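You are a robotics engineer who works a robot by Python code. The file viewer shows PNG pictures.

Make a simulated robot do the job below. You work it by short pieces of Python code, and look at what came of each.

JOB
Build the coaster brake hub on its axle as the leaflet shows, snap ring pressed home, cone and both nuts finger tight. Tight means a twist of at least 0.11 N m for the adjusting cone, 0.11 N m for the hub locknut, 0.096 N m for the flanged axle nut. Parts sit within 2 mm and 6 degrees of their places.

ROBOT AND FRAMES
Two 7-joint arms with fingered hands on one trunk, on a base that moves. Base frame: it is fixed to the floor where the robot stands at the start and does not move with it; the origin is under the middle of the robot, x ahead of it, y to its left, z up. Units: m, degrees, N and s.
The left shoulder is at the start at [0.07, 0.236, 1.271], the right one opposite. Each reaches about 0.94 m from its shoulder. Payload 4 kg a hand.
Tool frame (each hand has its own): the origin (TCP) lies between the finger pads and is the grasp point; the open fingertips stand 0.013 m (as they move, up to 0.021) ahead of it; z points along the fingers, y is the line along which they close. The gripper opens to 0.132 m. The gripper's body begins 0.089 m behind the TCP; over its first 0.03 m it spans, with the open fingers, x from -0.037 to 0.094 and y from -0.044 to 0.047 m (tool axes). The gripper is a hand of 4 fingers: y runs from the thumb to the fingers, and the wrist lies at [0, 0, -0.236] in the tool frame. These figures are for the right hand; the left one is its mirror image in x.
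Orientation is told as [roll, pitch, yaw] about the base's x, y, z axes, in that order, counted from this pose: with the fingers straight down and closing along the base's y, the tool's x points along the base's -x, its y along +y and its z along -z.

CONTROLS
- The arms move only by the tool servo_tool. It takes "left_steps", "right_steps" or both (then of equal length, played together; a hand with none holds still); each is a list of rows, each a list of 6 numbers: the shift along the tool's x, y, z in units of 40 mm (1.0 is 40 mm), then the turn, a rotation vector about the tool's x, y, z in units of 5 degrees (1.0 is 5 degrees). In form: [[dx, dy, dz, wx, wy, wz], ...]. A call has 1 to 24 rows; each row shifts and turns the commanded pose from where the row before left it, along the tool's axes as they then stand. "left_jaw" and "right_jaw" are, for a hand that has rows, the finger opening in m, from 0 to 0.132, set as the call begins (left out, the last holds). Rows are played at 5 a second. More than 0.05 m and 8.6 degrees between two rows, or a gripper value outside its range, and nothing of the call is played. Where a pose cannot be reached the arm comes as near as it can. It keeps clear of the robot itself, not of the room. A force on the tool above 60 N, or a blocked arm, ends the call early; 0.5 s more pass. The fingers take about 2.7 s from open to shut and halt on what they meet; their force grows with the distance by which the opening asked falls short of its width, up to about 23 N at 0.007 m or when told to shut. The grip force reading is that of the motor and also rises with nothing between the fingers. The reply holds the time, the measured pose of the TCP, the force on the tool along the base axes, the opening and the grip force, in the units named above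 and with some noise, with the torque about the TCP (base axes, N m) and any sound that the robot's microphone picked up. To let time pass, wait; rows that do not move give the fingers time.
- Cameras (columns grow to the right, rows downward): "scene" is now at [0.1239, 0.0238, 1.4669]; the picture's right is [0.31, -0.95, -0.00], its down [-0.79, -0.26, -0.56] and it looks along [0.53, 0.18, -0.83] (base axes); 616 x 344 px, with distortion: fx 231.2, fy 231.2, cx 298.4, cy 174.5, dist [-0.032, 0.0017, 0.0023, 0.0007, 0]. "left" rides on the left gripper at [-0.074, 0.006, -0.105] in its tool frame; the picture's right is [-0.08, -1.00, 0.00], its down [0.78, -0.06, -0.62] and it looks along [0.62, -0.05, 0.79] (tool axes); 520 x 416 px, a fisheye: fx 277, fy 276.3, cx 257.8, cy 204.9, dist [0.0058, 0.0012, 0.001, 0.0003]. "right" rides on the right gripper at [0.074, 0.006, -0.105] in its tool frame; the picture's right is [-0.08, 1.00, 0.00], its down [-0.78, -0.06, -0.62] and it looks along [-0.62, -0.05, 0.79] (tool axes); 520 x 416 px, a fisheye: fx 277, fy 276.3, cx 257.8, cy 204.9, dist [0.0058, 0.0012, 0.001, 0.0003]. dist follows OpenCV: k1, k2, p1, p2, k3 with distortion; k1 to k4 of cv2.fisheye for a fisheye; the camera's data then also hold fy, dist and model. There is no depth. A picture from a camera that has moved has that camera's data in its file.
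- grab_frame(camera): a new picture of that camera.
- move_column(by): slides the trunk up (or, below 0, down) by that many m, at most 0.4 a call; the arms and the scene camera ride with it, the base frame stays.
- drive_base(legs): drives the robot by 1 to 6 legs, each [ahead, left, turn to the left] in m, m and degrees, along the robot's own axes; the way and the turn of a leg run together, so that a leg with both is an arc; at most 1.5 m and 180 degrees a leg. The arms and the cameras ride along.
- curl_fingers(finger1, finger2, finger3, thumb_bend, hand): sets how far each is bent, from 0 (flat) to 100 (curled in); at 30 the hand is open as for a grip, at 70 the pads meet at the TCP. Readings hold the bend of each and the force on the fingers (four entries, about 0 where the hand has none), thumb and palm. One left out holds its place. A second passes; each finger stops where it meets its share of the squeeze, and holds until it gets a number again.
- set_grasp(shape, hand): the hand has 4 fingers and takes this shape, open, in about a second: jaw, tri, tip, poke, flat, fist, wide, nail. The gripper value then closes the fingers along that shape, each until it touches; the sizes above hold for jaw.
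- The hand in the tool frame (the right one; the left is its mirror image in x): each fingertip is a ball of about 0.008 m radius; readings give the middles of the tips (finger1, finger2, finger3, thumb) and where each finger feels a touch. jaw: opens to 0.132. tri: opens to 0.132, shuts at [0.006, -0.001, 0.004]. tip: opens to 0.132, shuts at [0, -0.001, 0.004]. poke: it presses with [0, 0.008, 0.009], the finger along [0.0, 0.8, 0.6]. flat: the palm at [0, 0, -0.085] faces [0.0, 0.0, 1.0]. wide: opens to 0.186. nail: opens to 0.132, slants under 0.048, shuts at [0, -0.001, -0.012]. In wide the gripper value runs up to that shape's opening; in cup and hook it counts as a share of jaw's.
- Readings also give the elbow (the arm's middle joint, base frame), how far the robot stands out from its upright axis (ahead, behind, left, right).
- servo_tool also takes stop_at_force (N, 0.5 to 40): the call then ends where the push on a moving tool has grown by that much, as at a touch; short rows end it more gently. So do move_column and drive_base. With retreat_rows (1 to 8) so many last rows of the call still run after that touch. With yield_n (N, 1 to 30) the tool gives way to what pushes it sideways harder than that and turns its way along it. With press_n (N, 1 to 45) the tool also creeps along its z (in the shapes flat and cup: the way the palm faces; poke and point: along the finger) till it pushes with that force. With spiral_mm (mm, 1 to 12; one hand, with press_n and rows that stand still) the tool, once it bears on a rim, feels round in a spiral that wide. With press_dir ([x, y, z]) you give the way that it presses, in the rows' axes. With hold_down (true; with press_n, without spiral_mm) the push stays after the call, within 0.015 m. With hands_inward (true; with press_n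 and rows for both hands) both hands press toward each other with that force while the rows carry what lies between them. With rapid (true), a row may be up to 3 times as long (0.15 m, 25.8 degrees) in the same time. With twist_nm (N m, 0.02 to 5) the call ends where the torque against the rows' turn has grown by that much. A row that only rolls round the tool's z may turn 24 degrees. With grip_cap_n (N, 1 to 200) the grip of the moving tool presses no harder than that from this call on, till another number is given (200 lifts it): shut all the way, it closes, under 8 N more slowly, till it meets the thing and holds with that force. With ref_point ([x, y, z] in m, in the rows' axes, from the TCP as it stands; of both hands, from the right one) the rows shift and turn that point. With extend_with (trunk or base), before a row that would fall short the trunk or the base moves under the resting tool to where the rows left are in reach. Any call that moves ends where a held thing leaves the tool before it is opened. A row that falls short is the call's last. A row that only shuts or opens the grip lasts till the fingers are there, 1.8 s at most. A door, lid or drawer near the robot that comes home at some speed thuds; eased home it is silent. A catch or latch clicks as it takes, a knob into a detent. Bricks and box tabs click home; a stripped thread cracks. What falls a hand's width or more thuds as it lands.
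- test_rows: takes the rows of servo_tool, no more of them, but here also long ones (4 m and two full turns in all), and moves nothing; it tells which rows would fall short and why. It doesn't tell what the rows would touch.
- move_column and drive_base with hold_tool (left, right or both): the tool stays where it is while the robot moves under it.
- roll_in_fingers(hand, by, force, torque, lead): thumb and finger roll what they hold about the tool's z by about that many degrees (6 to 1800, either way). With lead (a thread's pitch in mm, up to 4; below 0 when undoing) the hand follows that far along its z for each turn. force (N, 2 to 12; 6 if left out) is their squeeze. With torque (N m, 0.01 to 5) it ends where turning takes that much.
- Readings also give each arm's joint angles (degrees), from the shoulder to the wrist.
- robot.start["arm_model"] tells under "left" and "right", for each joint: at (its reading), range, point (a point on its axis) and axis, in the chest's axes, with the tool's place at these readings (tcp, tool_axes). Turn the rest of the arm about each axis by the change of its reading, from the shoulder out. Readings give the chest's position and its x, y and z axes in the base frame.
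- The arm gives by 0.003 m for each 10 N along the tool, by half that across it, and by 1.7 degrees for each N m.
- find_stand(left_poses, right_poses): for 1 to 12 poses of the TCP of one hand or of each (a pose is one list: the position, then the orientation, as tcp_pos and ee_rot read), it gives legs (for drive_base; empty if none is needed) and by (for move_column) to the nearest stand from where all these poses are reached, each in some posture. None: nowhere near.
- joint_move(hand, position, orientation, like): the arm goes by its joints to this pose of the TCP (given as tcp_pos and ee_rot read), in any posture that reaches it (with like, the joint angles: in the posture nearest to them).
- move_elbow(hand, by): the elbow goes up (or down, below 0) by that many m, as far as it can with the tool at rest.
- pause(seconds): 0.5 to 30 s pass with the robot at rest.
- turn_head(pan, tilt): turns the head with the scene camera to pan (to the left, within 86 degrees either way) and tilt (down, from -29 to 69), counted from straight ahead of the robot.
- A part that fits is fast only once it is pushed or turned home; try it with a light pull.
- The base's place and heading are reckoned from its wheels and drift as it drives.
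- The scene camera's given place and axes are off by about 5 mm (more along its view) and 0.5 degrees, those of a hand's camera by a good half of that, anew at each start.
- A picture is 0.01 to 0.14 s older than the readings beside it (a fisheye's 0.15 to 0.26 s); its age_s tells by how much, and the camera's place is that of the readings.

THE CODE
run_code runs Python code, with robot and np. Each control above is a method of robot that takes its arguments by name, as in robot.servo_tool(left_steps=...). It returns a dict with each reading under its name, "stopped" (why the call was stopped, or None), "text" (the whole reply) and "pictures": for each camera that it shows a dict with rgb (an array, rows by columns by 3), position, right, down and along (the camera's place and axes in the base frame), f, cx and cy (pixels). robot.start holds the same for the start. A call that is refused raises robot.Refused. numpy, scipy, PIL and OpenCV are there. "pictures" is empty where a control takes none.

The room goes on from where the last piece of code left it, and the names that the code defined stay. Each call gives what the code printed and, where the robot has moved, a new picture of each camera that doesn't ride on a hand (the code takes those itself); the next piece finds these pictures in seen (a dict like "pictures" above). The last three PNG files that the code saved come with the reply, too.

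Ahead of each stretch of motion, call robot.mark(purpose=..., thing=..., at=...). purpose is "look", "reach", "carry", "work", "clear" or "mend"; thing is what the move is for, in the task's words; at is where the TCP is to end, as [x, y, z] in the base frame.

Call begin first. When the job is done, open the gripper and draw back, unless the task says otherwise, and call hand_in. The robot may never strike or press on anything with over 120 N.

Request:
begin()

```text
The code runs in /workdir/runs/start0.
t: 0.0
left_tcp_pos: [0.4104, 0.2602, 1.1413]
left_ee_rot: [0.0, 0.0, 0.1]
left_force: [0.5, -0.9, 0.6]
left_moment: [0.0, 0.0, 0.01]
left_opening: 0.1317
left_grasp_force: 0.1
left_shape: jaw
left_bend: [30.0, 30.0, 30.0, 30.0]
left_finger forces: [0.0, 0.0, 0.1, 0.0, 0.1, 0.0]
left_fingertips: [[-0.0227, 0.0738, 0.0049], [0.0, 0.0739, 0.0055], [0.0228, 0.0742, 0.0053], [-0.0012, -0.0757, 0.0036]]
left_joint angles: [-18.3, 139.7, 35.1, 128.3, -61.3, 38.8, -107.5]
left_elbow: [0.1808, 0.4464, 1.5244]
right_tcp_pos: [0.4029, -0.0845, 1.1832]
right_ee_rot: [0.0, 0.0, 0.0]
right_force: [0.0, 0.1, -0.4]
right_moment: [0.03, 0.0, 0.01]
right_opening: 0.132
right_grasp_force: 0.0
right_shape: jaw
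right_bend: [30.0, 30.0, 30.0, 30.0]
right_finger forces: [0.0, 0.0, 0.0, 0.0, 0.1, 0.0]
right_fingertips: [[0.0227, 0.0747, 0.0049], [0.0, 0.0736, 0.005], [-0.023, 0.0741, 0.0053], [0.0002, -0.0749, 0.0037]]
right_joint angles: [132.3, 27.2, -96.1, 118.4, -83.6, 39.2, 91.4]
right_elbow: [0.3087, -0.3642, 1.4873]
trunk travel left (down, up): [-0.75, 0.19]
robot x, y, heading: [-0.0013, -0.0027, 0.2]
stands out: [0.51, 0.288, 0.529, 0.43]
chest position: [0.0037, 0.0007, 1.2696]
chest axes: [[1.0, 0.0, -0.0028], [0.0, 1.0, -0.0006], [0.0028, 0.0006, 1.0]]
head pan, tilt: [18.2, 55.6]
at 0 s; pictures: scene
```

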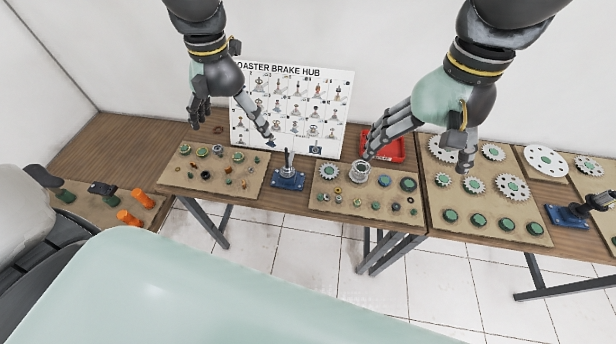

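```python
from PIL import Image
import cv2, os
print(robot.start.keys())
print(robot.start['arm_model'])
def save(p,name,scale=1,crop=None):
    im=p['rgb'] if isinstance(p,dict) else p
    if crop: im=im[crop[1]:crop[3],crop[0]:crop[2]]
    im=cv2.resize(np.ascontiguousarray(im),None,fx=scale,fy=scale,interpolation=cv2.INTER_CUBIC)
    Image.fromarray(im).save(name)
P={}
for c in ['scene','left','right']:
    r=robot.grab_frame(camera=c)
    P[c]=r['pictures'][c]
    print({k:v for k,v in P[c].items() if k!='rgb'})
save(P['scene'],'s.png',4,(140,40,450,250))
save(P['left'],'l.png',2)
save(P['right'],'r.png',2)
```

```text
dict_keys(['stopped', 'text', 't', 'left_tcp_pos', 'left_ee_rot', 'left_force', 'left_moment', 'left_opening', 'left_grasp_force', 'left_shape', 'left_bend', 'left_finger forces', 'left_fingertips', 'left_joint angles', 'left_elbow', 'right_tcp_pos', 'right_ee_rot', 'right_force', 'right_moment', 'right_opening', 'right_grasp_force', 'right_shape', 'right_bend', 'right_finger forces', 'right_fingertips', 'right_joint angles', 'right_elbow', 'trunk travel left (down, up)', 'robot x, y, heading', 'stands out', 'chest position', 'chest axes', 'head pan, tilt', 'pictures', 'arm_model'])
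{'left': {'at': [-18.28, 139.7, 35.14, 128.3, -61.33, 38.83, -107.55], 'range': [[-66.0, 170.0], [-23.0, 147.0], [-147.0, 147.0], [2.0, 144.0], [-84.0, 84.0], [-115.0, 115.0], [-172.0, 172.0]], 'point': [[0.0664, 0.1615, 0.0006], [0.0664, 0.2347, 0.0006], [0.0912, 0.3021, 0.0762], [0.1768, 0.4455, 0.2556], [0.3552, 0.2441, 0.1713], [0.4024, 0.259, 0.1104], [0.4027, 0.259, 0.0554]], 'axis': [[0.0, -1.0, -0.0006], [0.9504, 0.0002, -0.3109], [-0.2371, -0.6464, -0.7252], [0.3826, 0.6241, -0.6813], [-0.7395, -0.2351, -0.6307], [-0.3024, 0.9532, -0.0008], [-0.0048, -0.0007, 1.0]], 'slides': [False, False, False, False, False, False, False], 'tcp': [0.4035, 0.2592, -0.1259], 'tool_axes': [[-1.0, -0.0009, -0.0048], [-0.001, 1.0, 0.0007], [0.0048, 0.0007, -1.0]]}, 'right': {'at': [132.25, 27.2, -96.15, 118.43, -83.64, 39.22, 91.44], 'range': [[-66.0, 170.0], [-23.0, 147.0], [-147.0, 147.0], [2.0, 144.0], [-84.0, 84.0], [-115.0, 115.0], [-172.0, 172.0]], 'point': [[0.0664, -0.163, 0.0004], [0.0664, -0.2363, 0.0003], [0.1349, -0.284, 0.0628], [0.3073, -0.3674, 0.2158], [0.3444, -0.088, 0.2119], [0.3943, -0.0867, 0.1513], [0.3946, -0.0867, 0.0963]], 'axis': [[0.0, -1.0, -0.0006], [0.6745, 0.0005, -0.7383], [0.6566, -0.4575, 0.5996], [-0.6345, 0.0947, 0.7671], [0.7716, 0.0187, 0.6359], [-0.0247, 0.9997, 0.0006], [0.0046, 0.0007, -1.0]], 'slides': [False, False, False, False, False, False, False], 'tcp': [0.3954, -0.0866, -0.085], 'tool_axes': [[-1.0, 0.0005, -0.0046], [0.0005, 1.0, 0.0007], [0.0046, 0.0007, -1.0]]}}
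{'position': array([0.1239, 0.0238, 1.4669]), 'right': array([ 3.121e-01, -9.500e-01, -3.000e-04]), 'down': array([-0.7855, -0.2579, -0.5626]), 'along': array([ 0.5345,  0.1758, -0.8267]), 'f': 231.2, 'cx': 298.4, 'cy': 174.5, 'fy': 231.2, 'dist': array([-0.032 ,  0.0017,  0.0023,  0.0007,  0.    ]), 'model': 'radial', 'age_s': 0.032}
{'position': array([0.4831, 0.2653, 1.2478]), 'right': array([ 0.0796, -0.9968,  0.0018]), 'down': array([-0.7849, -0.0616,  0.6165]), 'along': array([-0.6144, -0.0505, -0.7873]), 'f': 277.0, 'cx': 257.8, 'cy': 204.9, 'fy': 276.3, 'dist': array([0.0058, 0.0012, 0.001 , 0.0003]), 'model': 'fisheye', 'age_s': 0.188}
{'position': array([ 0.3291, -0.0799,  1.2895]), 'right': array([ 7.870e-02,  9.969e-01, -6.000e-04]), 'down': array([ 0.785 , -0.0616,  0.6165]), 'along': array([ 0.6146, -0.0489, -0.7873]), 'f': 277.0, 'cx': 257.8, 'cy': 204.9, 'fy': 276.3, 'dist': array([0.0058, 0.0012, 0.001 , 0.0003]), 'model': 'fisheye', 'age_s': 0.236}
at 0 s; pictures: s.png, l.png, r.png
```

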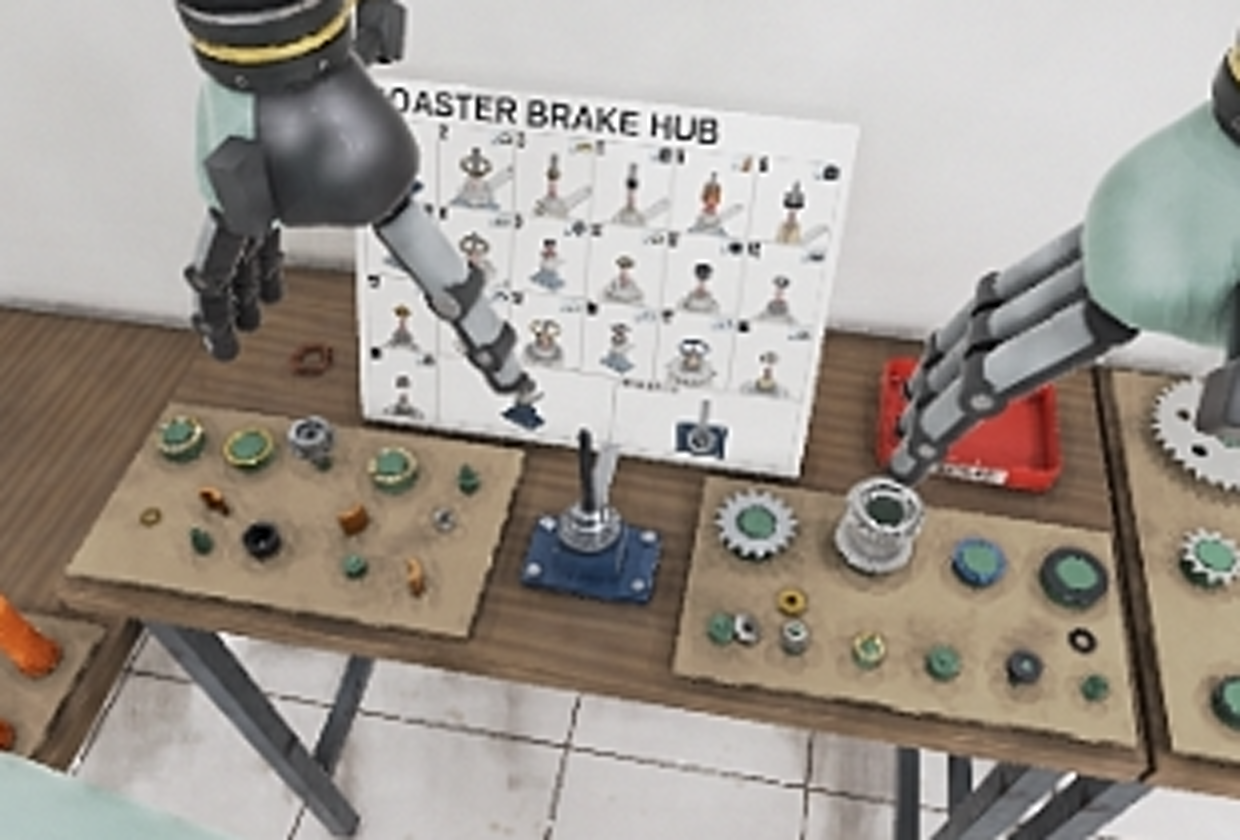

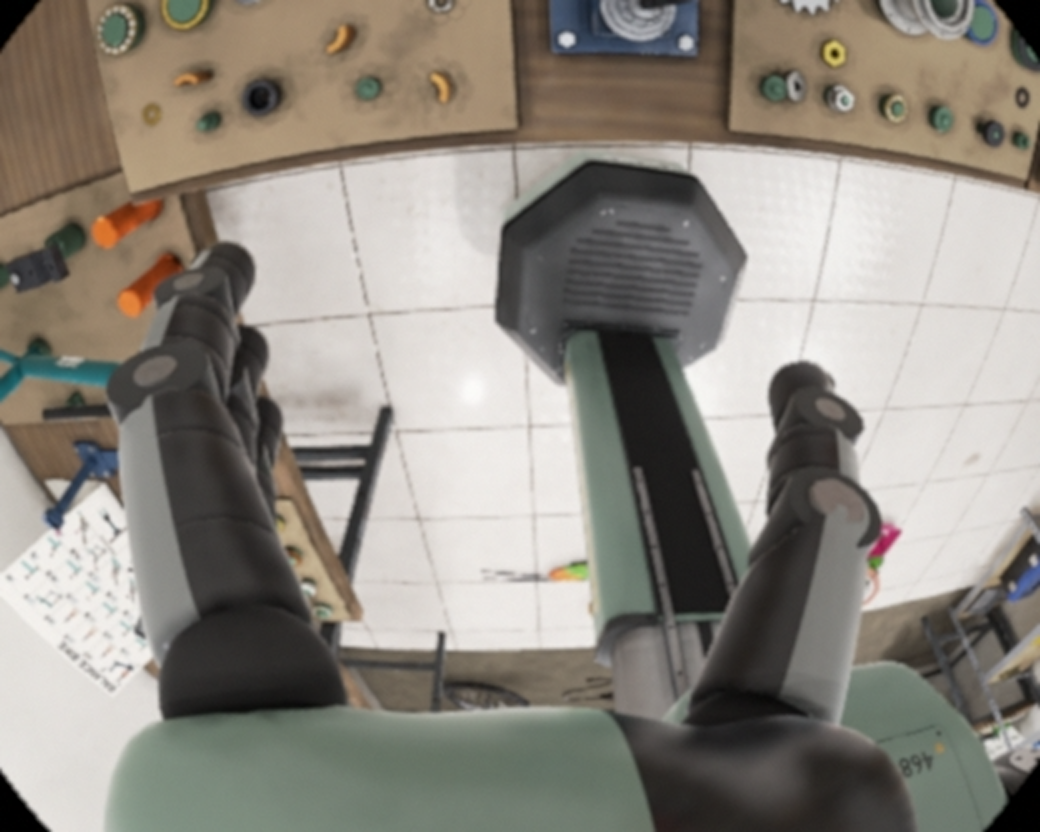

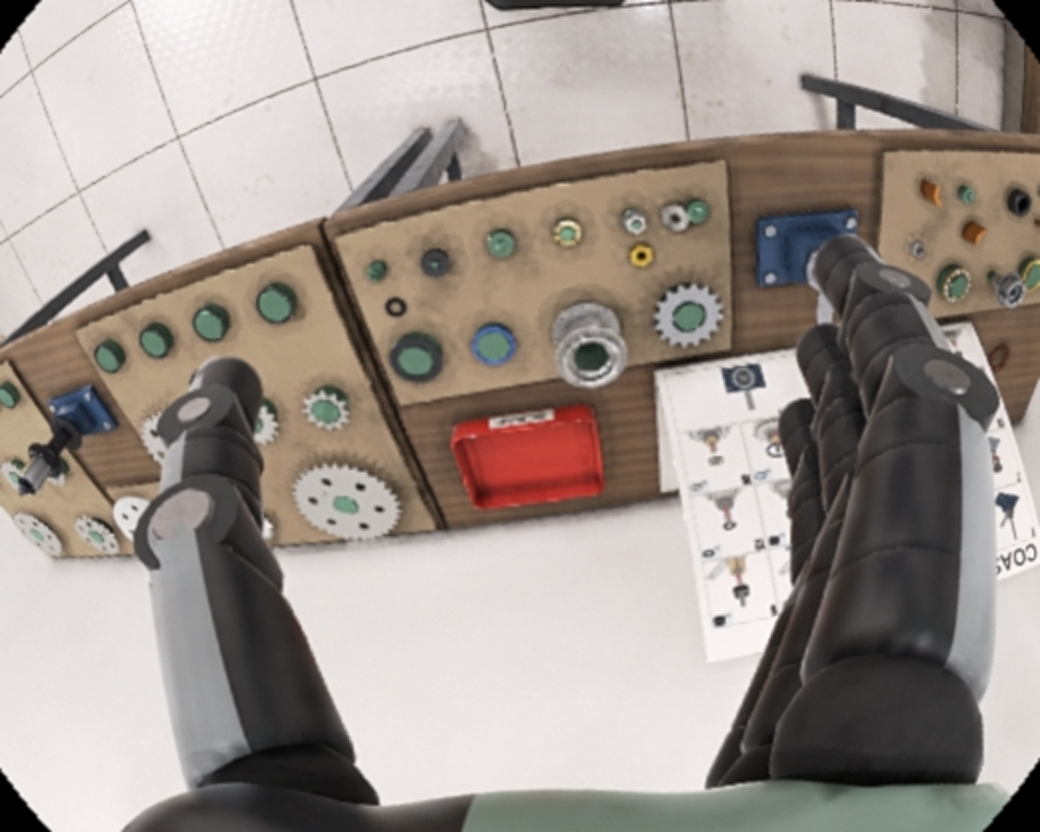

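```python
import time
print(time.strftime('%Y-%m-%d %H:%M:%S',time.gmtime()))
from scipy.spatial.transform import Rotation as Rot
from scipy.optimize import least_squares
np.set_printoptions(precision=4,suppress=True,linewidth=160)
def Kof(p): return np.array([[p['f'],0,p['cx']],[0,p.get('fy',p['f']),p['cy']],[0,0,1.]])
def Rof(p):
    R=np.array([p['right'],p['down'],p['along']],float).T
    u,s,vt=np.linalg.svd(R); return u@vt
def ray(p,uv):
    uv=np.array(uv,float).reshape(-1,1,2)
    if p['model']=='fisheye':
        x=(uv[:,0,0]-p['cx'])/p['f']; y=(uv[:,0,1]-p['cy'])/p['fy']
        td=np.hypot(x,y); th=td.copy(); k=p['dist']
        for i in range(10):
            th=td/(1+k[0]*th**2+k[1]*th**4+k[2]*th**6+k[3]*th**8)
        s=np.sin(th)/np.maximum(td,1e-9)
        d=np.stack([x*s,y*s,np.cos(th)],1)
    else:
        n=cv2.undistortPoints(uv,Kof(p),np.array(p['dist'],float))[:,0]
        d=np.c_[n,np.ones(len(n))]
    d=d@Rof(p).T; d/=np.linalg.norm(d,axis=1)[:,None]
    return d[0] if len(d)==1 else d
def proj(p,X):
    X=np.array(X,float); one=X.ndim==1; X=X.reshape(-1,3)
    c=(X-p['position'])@Rof(p)
    if p['model']=='fisheye':
        r=np.hypot(c[:,0],c[:,1]); th=np.arctan2(r,c[:,2]); k=p['dist']
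        td=th*(1+k[0]*th**2+k[1]*th**4+k[2]*th**6+k[3]*th**8)
        uv=np.stack([p['f']*td*c[:,0]/np.maximum(r,1e-9)+p['cx'],p['fy']*td*c[:,1]/np.maximum(r,1e-9)+p['cy']],1)
    else:
        k=p['dist']; x=c[:,0]/c[:,2]; y=c[:,1]/c[:,2]; r2=x*x+y*y
        rad=1+k[0]*r2+k[1]*r2**2+k[4]*r2**3
        uv=np.stack([p['f']*(x*rad+2*k[2]*x*y+k[3]*(r2+2*x*x))+p['cx'],p['fy']*(y*rad+k[2]*(r2+2*y*y)+2*k[3]*x*y)+p['cy']],1)
    return uv[0] if one else uv
def onz(p,uv,z):
    d=ray(p,uv); o=p['position']
    if d.ndim==1: return o+d*(z-o[2])/d[2]
    return o+d*((z-o[2])/d[:,2])[:,None]
def tri(obs):
    A=np.zeros((3,3));b=np.zeros(3)
    for p,uv in obs:
        d=ray(p,uv);M=np.eye(3)-np.outer(d,d);A+=M;b+=M@p['position']
    X=np.linalg.solve(A,b)
    return X,[round(float(np.linalg.norm(proj(p,X)-np.array(uv))),1) for p,uv in obs]
S=lambda x,y:(140+(x+.5)/4-.5,40+(y+.5)/4-.5)
H=lambda x,y:((x+.5)/2-.5,(y+.5)/2-.5)
print('yellow nut',tri([(P['scene'],S(792,600)),(P['left'],H(834,53)),(P['right'],H(641,256))]))
print('mat corner R',tri([(P['scene'],S(673,672)),(P['left'],H(729,130)),(P['right'],H(724,160))]))
print('mat corner L',tri([(P['scene'],S(470,637)),(P['left'],H(517,127)),(P['right'],H(884,152))]))
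print('bolt',tri([(P['scene'],S(533,569)),(P['left'],H(567,39)),(P['right'],H(851,216))]))
print('bolt',tri([(P['scene'],S(639,584)),(P['left'],H(687,43)),(P['right'],H(770,231))]))
print('leaf BR',tri([(P['scene'],S(800,476)),(P['right'],H(656,369))]))
print('leaf TR',tri([(P['scene'],S(859,125)),(P['right'],H(708,660))]))
print('leaf BL',tri([(P['scene'],S(362,417)),(P['right'],H(970,323))]))
print('shell',tri([(P['scene'],S(886,508)),(P['right'],H(591,355)),(P['left'],H(946,6))]))
def stack(cam,n=8):
    ps=[robot.grab_frame(camera=cam)['pictures'][cam] for i in range(n)]
    p=dict(ps[-1]); p['rgb']=np.mean([q['rgb'].astype(float) for q in ps],0).round().astype(np.uint8)
    for k in ['position','right','down','along']: p[k]=np.mean([q[k] for q in ps],0)
    return p
P0={c:stack(c,4) for c in ['scene','left','right']}
save(P0['scene'],'s.png',8,(220,50,365,170))
save(P0['right'],'r.png',4,(150,60,520,270))
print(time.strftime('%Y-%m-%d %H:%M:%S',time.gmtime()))
```

```text
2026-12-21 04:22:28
yellow nut (array([0.5243, 0.02  , 0.8225]), [0.7, 0.5, 0.8])
mat corner R (array([0.4366, 0.0944, 0.8152]), [0.4, 1.5, 0.9])
mat corner L (array([0.4151, 0.2591, 0.8182]), [0.7, 1.5, 1.4])
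bolt (array([0.4853, 0.2306, 0.8231]), [0.3, 2.8, 2.1])
bolt (array([0.4995, 0.1427, 0.8245]), [0.4, 0.9, 0.1])
leaf BR (array([0.6613, 0.0435, 0.8085]), [0.2, 0.4])
leaf TR (array([0.8109, 0.0646, 1.0655]), [1.6, 2.4])
leaf BL (array([0.6034, 0.4538, 0.8139]), [1.0, 1.6])
shell (array([ 0.5885, -0.0324,  0.8852]), [1.1, 1.8, 0.8])
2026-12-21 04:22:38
at 0 s; pictures: s.png, r.png
```

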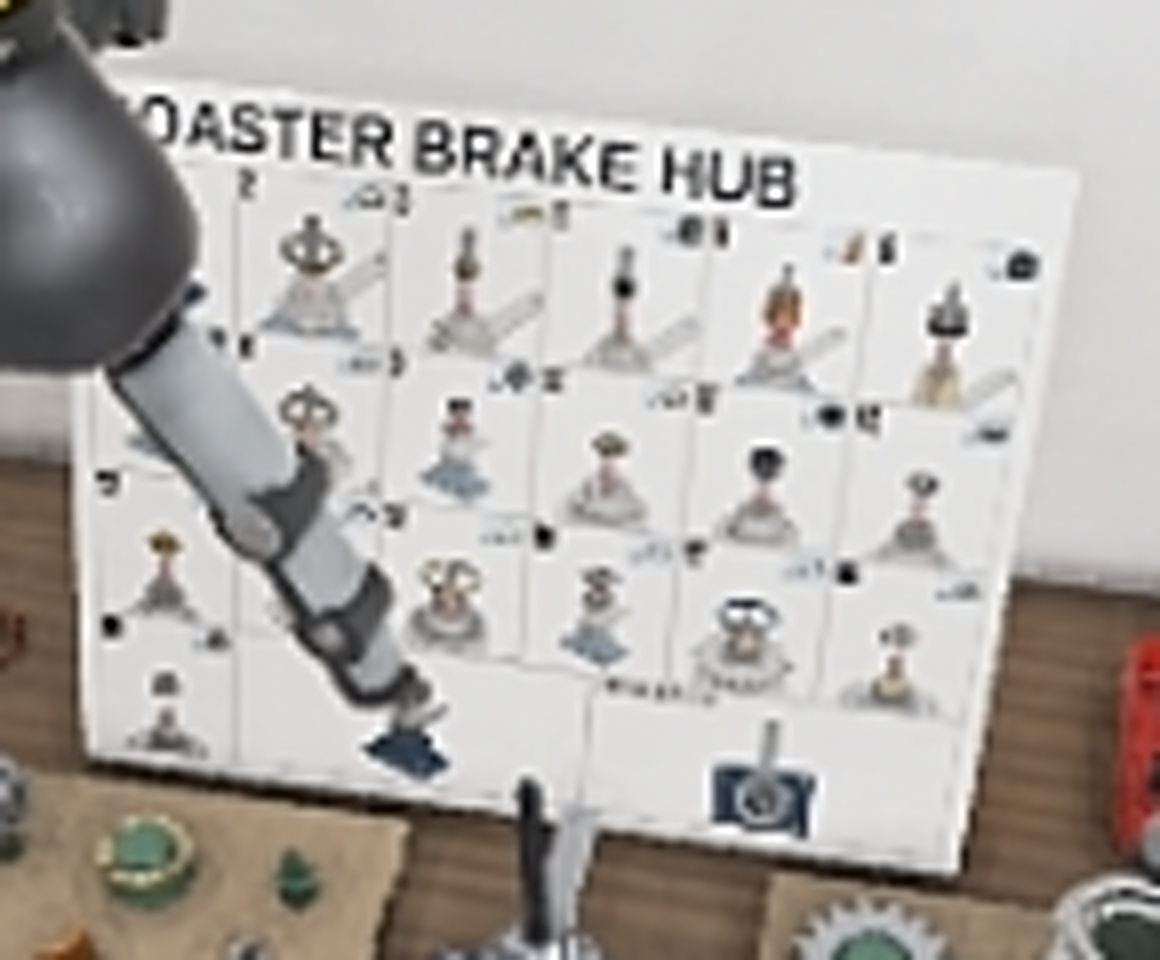

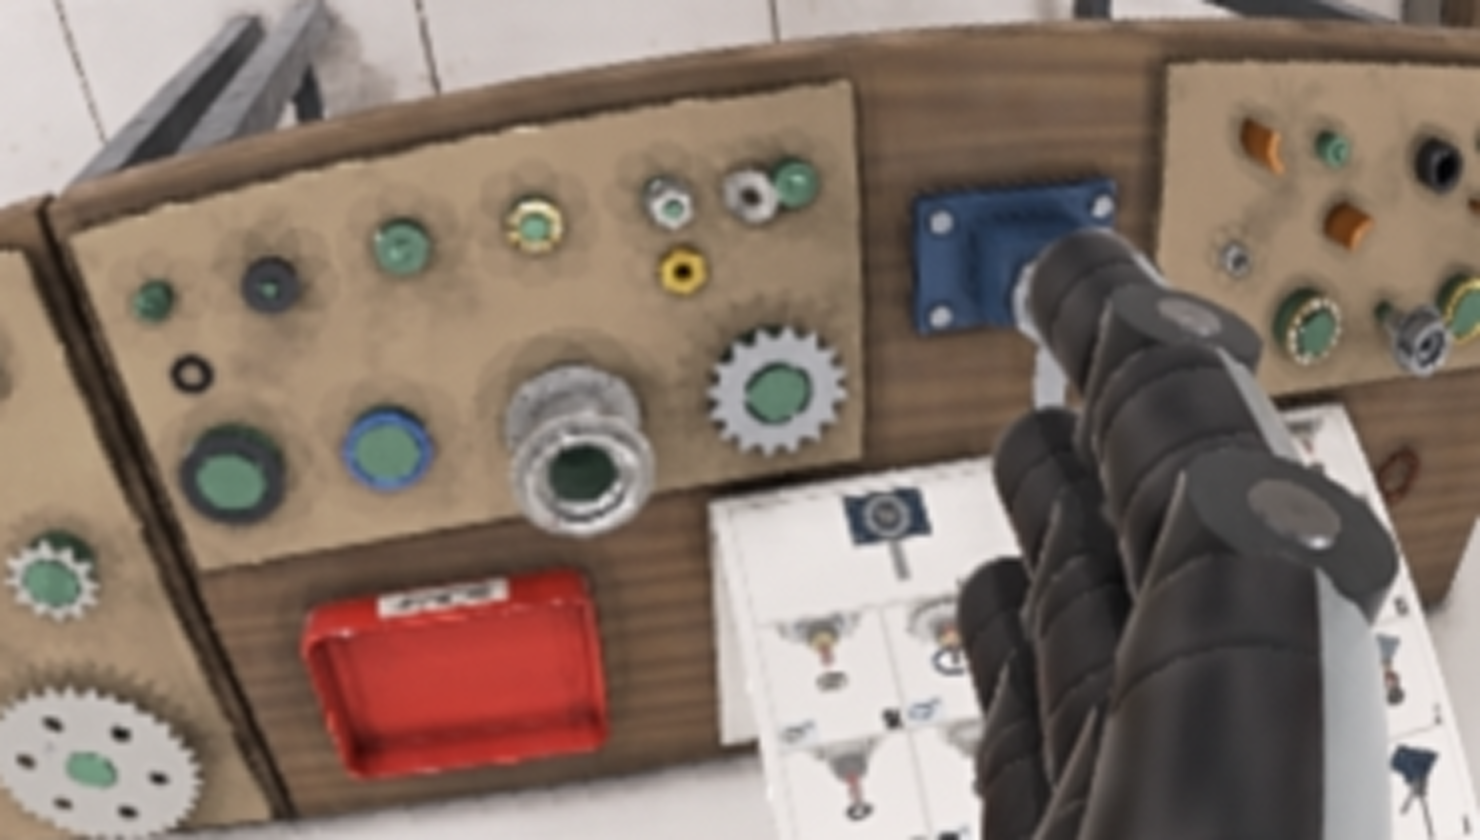

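```python
R0=np.diag([-1.,1,-1])
def Rm(rpy): return Rot.from_euler('xyz',rpy,degrees=True).as_matrix()@R0
def rpy(R): return Rot.from_matrix(R@R0.T).as_euler('xyz',degrees=True)
AM=robot.start['arm_model']
def fk(h,q,chest=None,full=False):
    m=AM[h]; T=np.eye(4); pts=[]
    for i in range(7):
        a=np.array(m['axis'][i]); a/=np.linalg.norm(a); p=np.array(m['point'][i])
        pts.append(T[:3,:3]@p+T[:3,3])
        R=Rot.from_rotvec(a*np.radians(q[i]-m['at'][i])).as_matrix()
        M=np.eye(4);M[:3,:3]=R;M[:3,3]=p-R@p; T=T@M
    c=np.array(chest if chest is not None else CH)
    pos=T[:3,:3]@np.array(m['tcp'])+T[:3,3]+c; R=T[:3,:3]@np.array(m['tool_axes']).T
    return (pos,R,np.array(pts)+c) if full else (pos,R)
CH=np.array(robot.start['chest position'])
def ik(h,pos,R,q0,chest=None,marg=3,w=0.02):
    rg=np.array(AM[h]['range']); lo=rg[:,0]+marg; hi=rg[:,1]-marg
    q0=np.clip(q0,lo+1e-3,hi-1e-3)
    def f(q):
        p,Rr=fk(h,q,chest)
        return np.r_[(p-pos)*1000,np.degrees(Rot.from_matrix(Rr@R.T).as_rotvec())*3,(q-q0)*w]
    s=least_squares(f,q0,bounds=(lo,hi))
    return s.x,np.linalg.norm(s.fun[:6])
rs=[robot.grab_frame(camera='scene') for i in range(6)]
print(rs[0].keys())
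for r in rs: print(r.get('left_tcp_pos'),r.get('left_ee_rot'),r.get('left_force'),r.get('left_moment'),r.get('t'))
print(rs[0]['text'])
for h in ['left','right']:
    print(fk(h,robot.start[h+'_joint angles'],full=True))
print([m for m in dir(robot) if not m.startswith('_')])
```

```text
dict_keys(['stopped', 'text', 'taken', 'pictures'])
None None None None None
None None None None None
None None None None None
None None None None None
None None None None None
None None None None None
taken
(array([0.4072, 0.26  , 1.1434]), array([[-1.    , -0.002 ,  0.0046],
       [-0.0019,  1.    ,  0.0006],
       [-0.0046,  0.0006, -1.    ]]), array([[0.0701, 0.1622, 1.2702],
       [0.0701, 0.2354, 1.2702],
       [0.0949, 0.3028, 1.3458],
       [0.1806, 0.4462, 1.5251],
       [0.359 , 0.2449, 1.4407],
       [0.4062, 0.2598, 1.3797],
       [0.4065, 0.2598, 1.3247]]))
(array([ 0.3993, -0.0854,  1.1852]), array([[-1.    , -0.0008,  0.0063],
       [-0.0008,  1.    ,  0.0022],
       [-0.0063,  0.0021, -1.    ]]), array([[ 0.0701, -0.1623,  1.27  ],
       [ 0.0701, -0.2356,  1.2699],
       [ 0.1385, -0.2833,  1.3325],
       [ 0.3108, -0.3667,  1.4856],
       [ 0.3479, -0.0873,  1.482 ],
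       [ 0.3978, -0.0859,  1.4215],
       [ 0.3982, -0.0858,  1.3665]]))
['Refused', 'start']
at 0 s; pictures: none, as the robot has not moved
```

```python
def sweep(h,pos,chest,q0,y0=0):
    out=[]
    q,e=ik(h,np.array(pos),Rm([0,0,y0]),np.array(q0,float),chest)
    q,e=ik(h,np.array(pos),Rm([0,0,y0]),q,chest,w=0.001)
    if e>1: return None,round(e,1)
    qq=q.copy()
    for s in (-1,1):
        q=qq.copy(); y=y0
        while abs(y-y0)<330:
            q2,e=ik(h,np.array(pos),Rm([0,0,y+s*15]),q,chest,w=0.005)
            if e>1: break
            q=q2;y+=s*15
        out.append(y)
    return out,qq.round()
for ch in [CH,CH+[0,0,-0.1],CH+[0.03,0.15,0],CH+[0.03,0.15,-0.1]]:
    print('chest',ch)
    for h,pts in [('left',[(0.53,0.19,0.86),(0.53,0.19,1.03),(0.45,0.52,0.83),(0.52,0.02,0.83)]),('right',[(0.53,0.19,0.86),(0.53,0.19,1.03),(0.55,-0.2,0.83),(0.47,0.4,0.83)])]:
        for p in pts: print(h,p,*sweep(h,p,ch,robot.start[h+'_joint angles']))
```

```text
chest [0.0037 0.0007 1.2696]
left (0.53, 0.19, 0.86) None 50.1
left (0.53, 0.19, 1.03) None 6.0
left (0.45, 0.52, 0.83) [-30, 315] [ -57.  124.    8.   95.  -36.   14. -147.]
left (0.52, 0.02, 0.83) None 146.3
right (0.53, 0.19, 0.86) None 17.5
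right (0.53, 0.19, 1.03) None 14.7
right (0.55, -0.2, 0.83) [-120, 225] [  98.   28. -127.   90.  -56.    7.   62.]
right (0.47, 0.4, 0.83) None 108.1
chest [0.0037 0.0007 1.1696]
left (0.53, 0.19, 0.86) None 16.5
left (0.53, 0.19, 1.03) None 10.8
left (0.45, 0.52, 0.83) [-30, 330] [ -37.  124.    3.  101.  -47.   20. -149.]
left (0.52, 0.02, 0.83) None 100.9
right (0.53, 0.19, 0.86) None 14.4
right (0.53, 0.19, 1.03) None 18.7
right (0.55, -0.2, 0.83) [-105, 240] [ 108.   31. -123.   97.  -65.   13.   63.]
right (0.47, 0.4, 0.83) None 106.4
chest [0.0337 0.1507 1.2696]
left (0.53, 0.19, 0.86) None 114.4
left (0.53, 0.19, 1.03) None 63.2
left (0.45, 0.52, 0.83) [-45, 285] [ -60.  131.   18.  115.  -39.    0. -127.]
left (0.52, 0.02, 0.83) None 233.9
right (0.53, 0.19, 0.86) [-90, 270] [  97.   -1. -119.   85.  -61.   10.   86.]
right (0.53, 0.19, 1.03) [-75, 270] [ 115.    2. -110.   91.  -71.   25.   88.]
right (0.55, -0.2, 0.83) [-135, 210] [ 102.   48. -133.   94.  -55.    5.   45.]
right (0.47, 0.4, 0.83) None 31.0
chest [0.0337 0.1507 1.1696]
left (0.53, 0.19, 0.86) None 76.7
left (0.53, 0.19, 1.03) None 58.7
left (0.45, 0.52, 0.83) [-45, 300] [ -41.  128.   16.  122.  -50.    9. -126.]
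left (0.52, 0.02, 0.83) None 187.0
right (0.53, 0.19, 0.86) [-75, 270] [ 108.    1. -114.   90.  -67.   18.   88.]
right (0.53, 0.19, 1.03) [-75, 270] [ 125.    2. -108.   87.  -76.   36.   84.]
right (0.55, -0.2, 0.83) [-120, 210] [ 113.   52. -129.  100.  -68.   10.   46.]
right (0.47, 0.4, 0.83) None 29.0
at 0 s; pictures: none, as the robot has not moved
```

```python
rng=np.random.default_rng(0)
def marg(h,q):
    rg=np.array(AM[h]['range']); return np.minimum(q-rg[:,0],rg[:,1]-q)
def gik(h,pos,R,chest,n=14):
    rg=np.array(AM[h]['range']); sols=[]
    for i in range(n):
        q0=rng.uniform(rg[:,0]*0.9+rg[:,1]*.1,rg[:,1]*0.9+rg[:,0]*.1)
        q,e=ik(h,np.array(pos),R,q0,chest,w=0.001)
        if e<1: sols.append(q)
    return sols
t0=time.time()
for ch in [CH,CH+[0.03,0.15,0]]:
  for h,p in [('left',(0.53,0.19,0.9)),('left',(0.45,0.5,0.83)),('right',(0.53,0.19,0.9))]:
    print(ch,h,p)
    for q in gik(h,p,Rm([0,0,0]),ch,8): print('  ',q.round(),marg(h,q).min().round(),fk(h,q,ch,True)[2][3].round(2))
print(time.time()-t0)
```

```text
[0.0037 0.0007 1.2696] left (0.53, 0.19, 0.9)
   [  89.   36.  -98.   96.  -81.   -2. -120.] 3.0 [0.37 0.42 1.26]
   [  89.   36.  -98.   96.  -81.   -2. -120.] 3.0 [0.37 0.42 1.26]
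[0.0037 0.0007 1.2696] left (0.45, 0.5, 0.83)
   [  54.   73.  -67.   90.  -78.  -10. -166.] 6.0 [0.18 0.56 1.2 ]
   [ 78.  -7.  98.  90.  81. -12. -83.] 3.0 [0.41 0.23 1.19]
   [  58.   73.  -73.   91.  -77.   -9. -165.] 7.0 [0.18 0.56 1.21]
   [ 89.  -4. 112.  92.  68.  -2. -89.] 16.0 [0.42 0.24 1.25]
   [ 103.    5.  132.   96.   46.    9. -100.] 15.0 [0.41 0.29 1.33]
[0.0037 0.0007 1.2696] right (0.53, 0.19, 0.9)
[0.0337 0.1507 1.2696] left (0.53, 0.19, 0.9)
   [  89.   16.  -99.   94.  -81.   -2. -103.] 3.0 [0.44 0.45 1.26]
[0.0337 0.1507 1.2696] left (0.45, 0.5, 0.83)
   [104. -20. 134. 115.  49.  -3. -89.] 3.0 [0.43 0.29 1.33]
[0.0337 0.1507 1.2696] right (0.53, 0.19, 0.9)
   [ 89.   4. -99.  83. -81.   0.  79.] 3.0 [ 0.45 -0.08  1.26]
   [ 111.   -6. -130.   90.  -47.   21.   96.] 17.0 [ 0.43 -0.03  1.38]
   [ 89.   4. -99.  83. -81.   0.  79.] 3.0 [ 0.45 -0.08  1.26]
13.91892147064209
at 0 s; pictures: none, as the robot has not moved
```

```python
def ikm(h,pos,R,q0,chest):
    rg=np.array(AM[h]['range']); lo=rg[:,0]; hi=rg[:,1]
    def f(q):
        p,Rr=fk(h,q,chest); m=np.minimum(q-lo,hi-q)
        return np.r_[(p-pos)*1000,np.degrees(Rot.from_matrix(Rr@R.T).as_rotvec())*3,np.exp(-m[:6]/12)*2]
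    s=least_squares(f,np.clip(q0,lo+1,hi-1),bounds=(lo,hi),max_nfev=60)
    return s.x,np.linalg.norm(s.fun[:6])
qr=np.array([105,5,-125,90,-55,15,86.])
for dz in [0,0.07]:
  for dx in [-0.04,0,0.04]:
    ch=CH+[dx,0,dz]; o=[]
    for p in [(0.54,0,0.85),(0.54,0,1.05),(0.48,-0.13,0.82),(0.58,-0.14,0.83),(0.58,-0.42,0.83),(0.46,-0.4,0.82)]:
        q,e=ikm('right',np.array(p),Rm([0,0,0]),qr,ch); o.append((round(float(marg('right',q)[:6].min())),round(float(e),1),int(q[3])))
    print(dz,dx,o)
print(tri([(P['scene'],S(586,431)),(P['left'],H(690,-8))]))
print(onz(P['scene'],S(590,528),0.855), onz(P['left'],H(637,10),0.855))
```

```text
0 -0.04 [(22, 0.0, 67), (22, 0.0, 77), (24, 0.0, 93), (23, 0.0, 66), (22, 0.0, 58), (22, 0.0, 93)]
0 0 [(24, 0.0, 79), (24, 0.0, 88), (24, 0.0, 101), (24, 0.0, 79), (22, 0.0, 71), (21, 0.0, 101)]
0 0.04 [(24, 0.0, 89), (26, 0.0, 98), (24, 0.0, 109), (24, 0.0, 89), (22, 0.0, 82), (20, 0.0, 109)]
0.07 -0.04 [(20, 0.0, 57), (22, 0.0, 76), (26, 0.0, 84), (24, 0.0, 56), (25, 0.0, 47), (27, 0.0, 85)]
0.07 0 [(24, 0.0, 70), (24, 0.0, 87), (26, 0.0, 93), (25, 0.0, 70), (26, 0.0, 62), (27, 0.0, 93)]
0.07 0.04 [(24, 0.0, 81), (26, 0.0, 97), (25, 0.0, 101), (26, 0.0, 81), (26, 0.0, 74), (27, 0.0, 101)]
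(array([0.5191, 0.1888, 0.9756]), [0.4, 1.2])
[0.5188 0.192  0.855 ] [0.516  0.1877 0.855 ]
at 0 s; pictures: none, as the robot has not moved
```

```python
robot.mark(purpose='reach',thing='stand square in front of the axle',at=[0.39,0.43,1.14])
last=robot.drive_base(legs=[[0,0.12,7.5]])
print(last['text'])
```

```text
t: 1.9
left_tcp_pos: [0.363, 0.4343, 1.1413]
left_ee_rot: [-0.2, 0.1, 7.7]
left_force: [0.1, 0.5, 0.0]
left_moment: [0.0, -0.02, 0.03]
left_opening: 0.1317
left_grasp_force: 0.0
left_shape: jaw
left_bend: [30.0, 30.0, 30.0, 30.0]
left_finger forces: [0.1, 0.0, 0.0, 0.0, 0.0, 0.0]
left_fingertips: [[-0.0227, 0.0738, 0.0049], [0.0, 0.0739, 0.0055], [0.0228, 0.0742, 0.0053], [-0.0012, -0.0757, 0.0036]]
left_joint angles: [-18.3, 139.6, 35.1, 128.3, -61.3, 38.9, -107.6]
left_elbow: [0.1174, 0.5881, 1.5262]
right_tcp_pos: [0.4018, 0.0926, 1.1837]
right_ee_rot: [-0.1, 0.1, 7.7]
right_force: [-0.5, -0.6, 0.5]
right_moment: [0.03, 0.0, -0.01]
right_opening: 0.132
right_grasp_force: 0.1
right_shape: jaw
right_bend: [30.0, 30.0, 30.0, 30.0]
right_finger forces: [0.1, 0.1, 0.1, 0.0, 0.1, 0.0]
right_fingertips: [[0.0227, 0.0747, 0.0049], [0.0, 0.0736, 0.005], [-0.023, 0.0741, 0.0053], [0.0002, -0.0749, 0.0037]]
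right_joint angles: [132.2, 27.2, -96.2, 118.4, -83.7, 39.2, 91.4]
right_elbow: [0.3523, -0.2018, 1.4869]
trunk travel left (down, up): [-0.75, 0.19]
robot x, y, heading: [-0.0037, 0.1167, 7.9]
stands out: [0.51, 0.288, 0.53, 0.429]
chest position: [-0.0044, 0.1233, 1.27]
chest axes: [[0.9911, 0.1334, -0.0026], [-0.1334, 0.9911, -0.0014], [0.0024, 0.0017, 1.0]]
head pan, tilt: [18.2, 55.6]
at 2 s; pictures: scene
```

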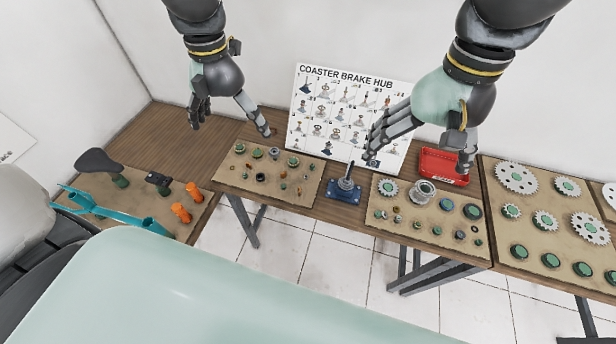

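```python
CH=np.array(last['chest position']); CA=np.array(last['chest axes']).T
def fk(h,q,chest=None,full=False):
    m=AM[h]; T=np.eye(4); pts=[]
    for i in range(7):
        a=np.array(m['axis'][i]); a/=np.linalg.norm(a); p=np.array(m['point'][i])
        pts.append(T[:3,:3]@p+T[:3,3])
        R=cv2.Rodrigues(a*np.radians(q[i]-m['at'][i]))[0]
        M=np.eye(4);M[:3,:3]=R;M[:3,3]=p-R@p; T=T@M
    c=np.array(chest if chest is not None else CH)
    pos=CA@(T[:3,:3]@np.array(m['tcp'])+T[:3,3])+c; R=CA@T[:3,:3]@np.array(m['tool_axes']).T
    return (pos,R,np.array(pts)@CA.T+c) if full else (pos,R)
P1={c:stack(c,6) for c in ['scene','left','right']}
save(P1['scene'],'s.png',5,(205,55,495,260))
save(P1['left'],'l.png',2)
save(P1['right'],'r.png',2)
for c in P1: print({k:v for k,v in P1[c].items() if k!='rgb'})
```

```text
{'position': array([0.1115, 0.1628, 1.4669]), 'right': array([ 0.4361, -0.8999,  0.0005]), 'down': array([-0.7439, -0.3608, -0.5626]), 'along': array([ 0.5065,  0.245 , -0.8267]), 'f': 231.2, 'cx': 298.4, 'cy': 174.5, 'fy': 231.2, 'dist': array([-0.032 ,  0.0017,  0.0023,  0.0007,  0.    ]), 'model': 'radial', 'age_s': 0.034}
{'position': array([0.4369, 0.4506, 1.2469]), 'right': array([ 0.2105, -0.9776,  0.0022]), 'down': array([-0.7674, -0.1638,  0.6198]), 'along': array([-0.6056, -0.1322, -0.7848]), 'f': 277.0, 'cx': 257.8, 'cy': 204.9, 'fy': 276.3, 'dist': array([0.0058, 0.0012, 0.001 , 0.0003]), 'model': 'fisheye', 'age_s': 0.189}
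{'position': array([0.3276, 0.0874, 1.2894]), 'right': array([-0.0572,  0.9983, -0.0027]), 'down': array([0.7868, 0.0467, 0.6155]), 'along': array([ 0.6145,  0.033 , -0.7882]), 'f': 277.0, 'cx': 257.8, 'cy': 204.9, 'fy': 276.3, 'dist': array([0.0058, 0.0012, 0.001 , 0.0003]), 'model': 'fisheye', 'age_s': 0.237}
at 2 s; pictures: s.png, l.png, r.png
```

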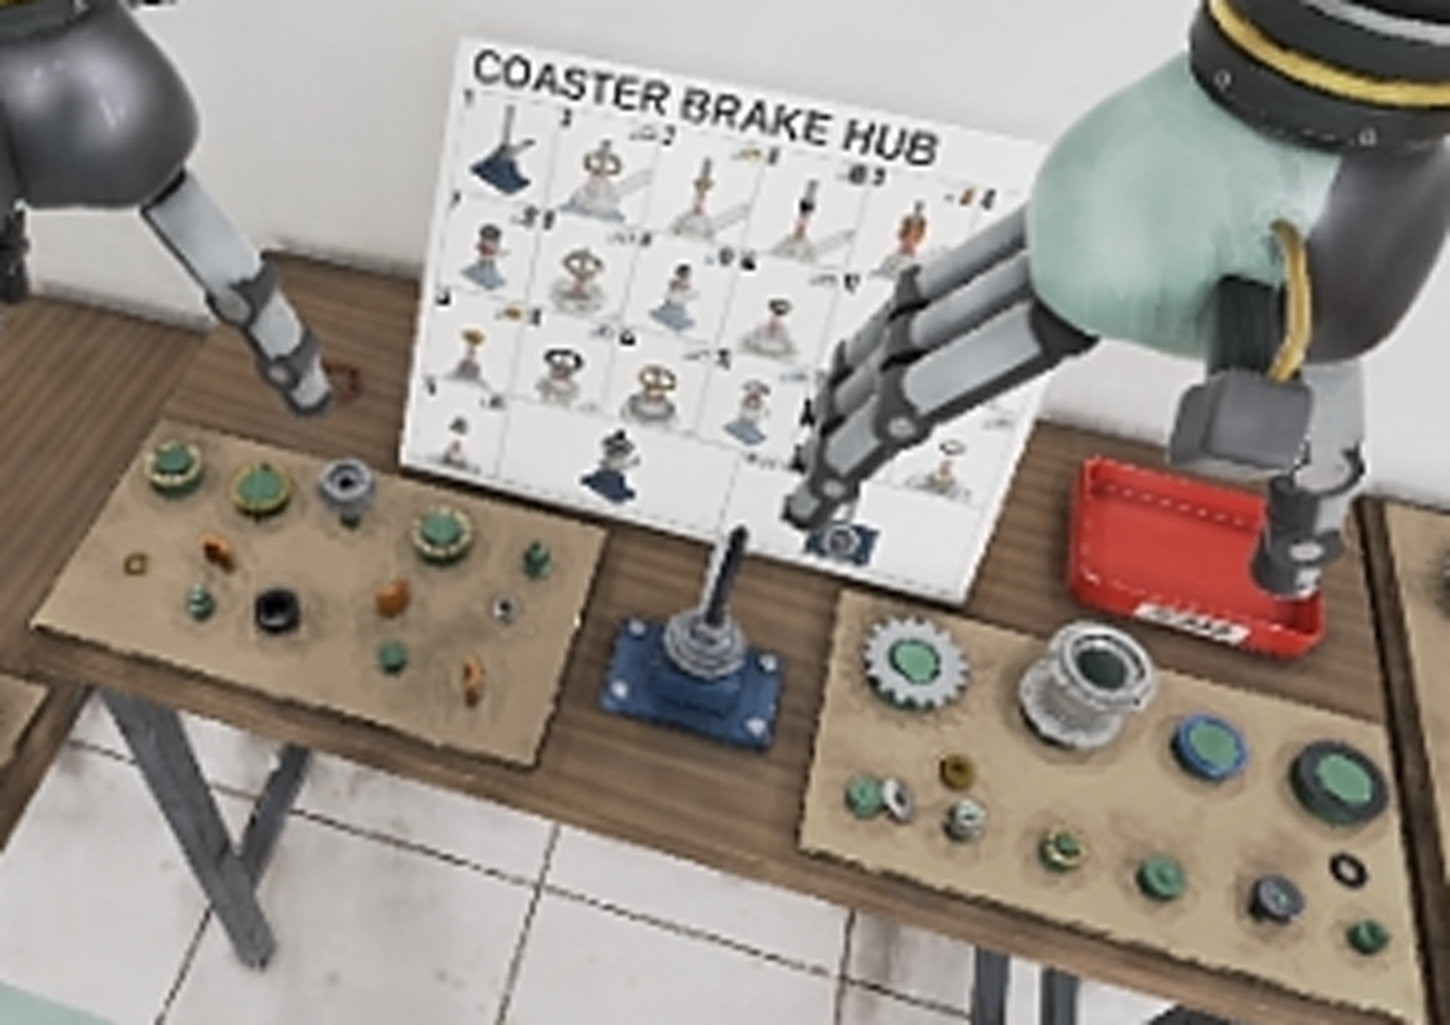

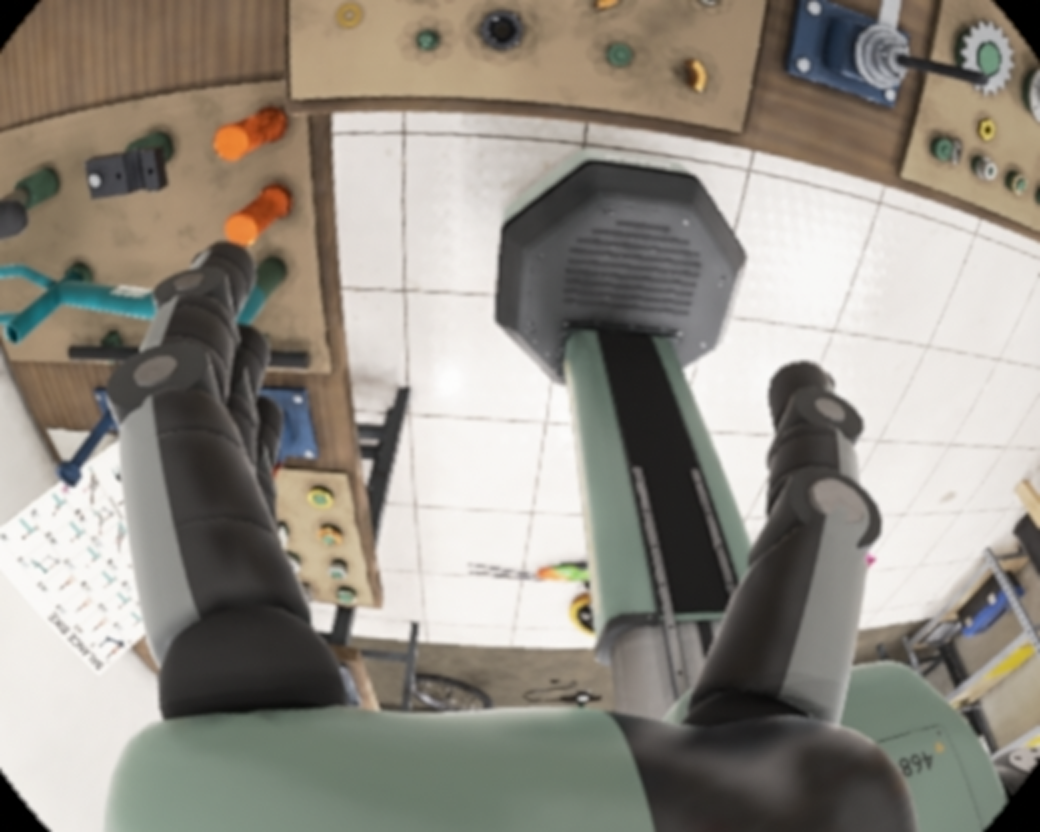

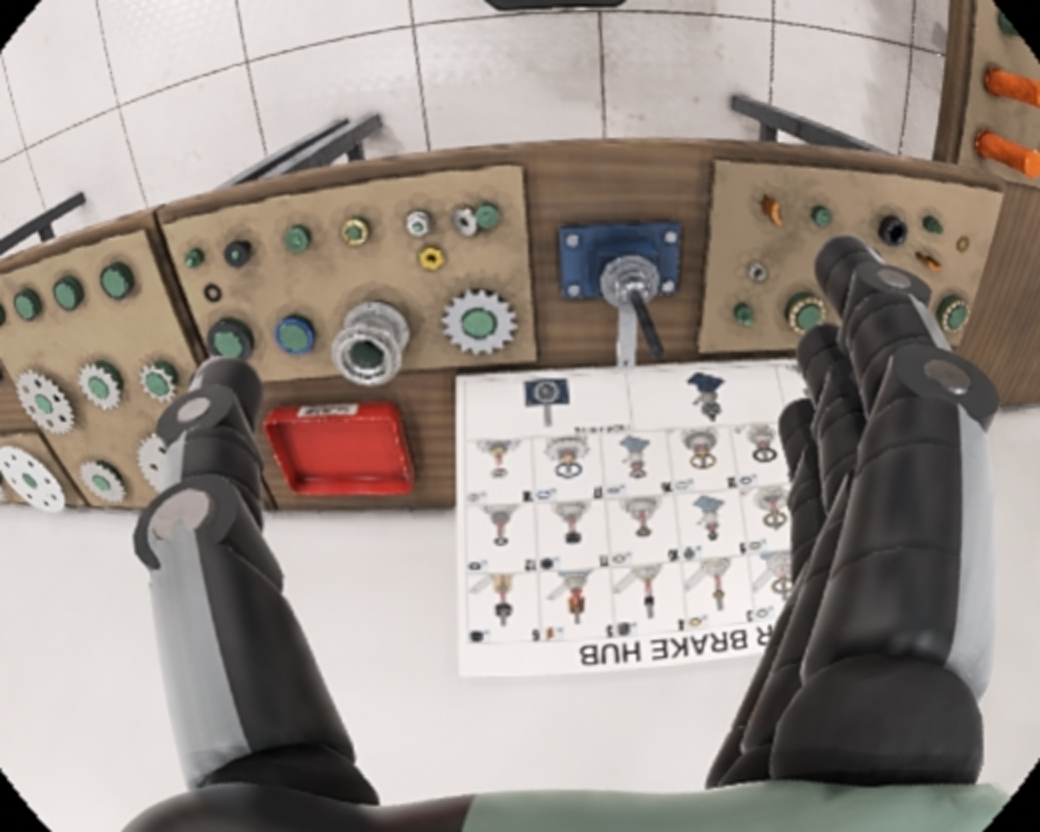

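```python
S1=lambda x,y:(205+(x+.5)/5-.5,55+(y+.5)/5-.5)
LBR=tri([(P1['scene'],S1(963,604)),(P1['right'],H(456,376)),(P['right'],H(656,369)),(P['scene'],S(800,476))]);print(LBR)
LTR=tri([(P1['right'],H(460,676)),(P['right'],H(708,660)),(P['scene'],S(859,125))]);print(LTR)
LBL=tri([(P1['scene'],S1(400,464)),(P['right'],H(970,323)),(P['scene'],S(362,417))]);print(LBL)
print('axle top',tri([(P1['scene'],S1(739,531)),(P1['right'],H(657,350)),(P1['left'],H(984,78)),(P['scene'],S(586,431))]))
print('nut',tri([(P1['scene'],S1(958,770)),(P1['right'],H(431,258)),(P1['left'],H(987,129))]))
Lo=LBL[0]; Lx=LBR[0]-LBL[0]; LW=np.linalg.norm(Lx); Lx/=LW; Ly=LTR[0]-LBR[0]; Ly-=Lx*(Ly@Lx); LH=np.linalg.norm(Ly); Ly/=LH; Ln=np.cross(Lx,Ly)
print(LW,LH,Lx,Ly,Ln)
CAM={'right':np.array([0.074,0.006,-0.105]),'left':np.array([-0.074,0.006,-0.105])}
def rows_to(p0,Ra,wps,step=0.03,astep=7.5,ease=True):
    """rows from pose (p0,Ra) through waypoints [(p,R)]"""
    poses=[]; p,R=p0,Ra
    for wp in wps:
        p1,R1=np.array(wp[0],float),wp[1]
        st=wp[2] if len(wp)>2 else step
        rv=Rot.from_matrix(R1@R.T).as_rotvec()
        pure=abs(abs(rv@R[:,2])-np.linalg.norm(rv))<0.02
        n=int(max(1,np.ceil(np.linalg.norm(p1-p)/st-1e-6),np.ceil(np.degrees(np.linalg.norm(rv))/astep-1e-6)))
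        for i in range(1,n+1):
            s=i/n; poses.append((p+(p1-p)*s,Rot.from_rotvec(rv*s).as_matrix()@R))
        p,R=p1,R1
    rows=[]; p,R=p0,Ra
    for p1,R1 in poses:
        rows.append([float(x) for x in np.r_[R.T@(p1-p)/0.04,np.degrees(Rot.from_matrix(R.T@R1).as_rotvec())/5]]); p,R=p1,R1
    return rows
def pose(h,r=None):
    r=r or last; return np.array(r[h+'_tcp_pos'],float),Rm(r[h+'_ee_rot'])
for fx,fy,d in [(0.70,0.55,0.2),(0.3,0.55,0.2)]:
    c=Lo+Lx*LW*fx+Ly*LH*fy+Ln*d
    R=Rm([0,-15,7.7]); p=c-R@CAM['right']
    tips=[p+R@np.array(t) for t in [(0.023,0.074,0.013),(-0.023,0.074,0.013),(0,-0.076,0.013)]]
    print(c,p,[round(float((t-Lo)@Ln),3) for t in tips],np.array(tips))
    print(ikm('right',p,R,qr,CH))
```

```text
(array([0.666 , 0.0445, 0.8018]), [1.1, 1.7, 0.4, 0.4])
(array([0.8046, 0.0633, 1.0706]), [1.7, 1.9, 2.2])
(array([0.6052, 0.4577, 0.8092]), [0.6, 2.0, 0.9])
axle top (array([0.519 , 0.194 , 0.9722]), [1.4, 1.4, 0.9, 1.3])
nut (array([0.5234, 0.0236, 0.8212]), [1.4, 2.2, 0.2])
0.4177327327291924 0.30296278456083897 [ 0.1456 -0.9892 -0.0177] [0.4589 0.0516 0.887 ] [-0.8765 -0.1372  0.4615]
[0.5489 0.1496 1.0441] [0.6475 0.1569 0.9618] [0.081, 0.048, 0.067] [[0.6189 0.2277 0.9433]
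 [0.6629 0.2337 0.9552]
 [0.661  0.082  0.9493]]
(array([ 107.5394,    8.8999, -121.3586,   78.7523,  -59.9111,    8.2592,   71.343 ]), np.float64(0.0026573362100534197))
[0.5246 0.3149 1.047 ] [0.6232 0.3222 0.9648] [0.081, 0.048, 0.067] [[0.5946 0.393  0.9463]
 [0.6386 0.3989 0.9582]
 [0.6367 0.2473 0.9522]]
(array([ 100.5263,  -18.0643, -116.7358,   46.8822,  -68.0342,   13.7711,   68.6178]), np.float64(0.09367721261534728))
at 2 s; pictures: none, as the robot has not moved
```

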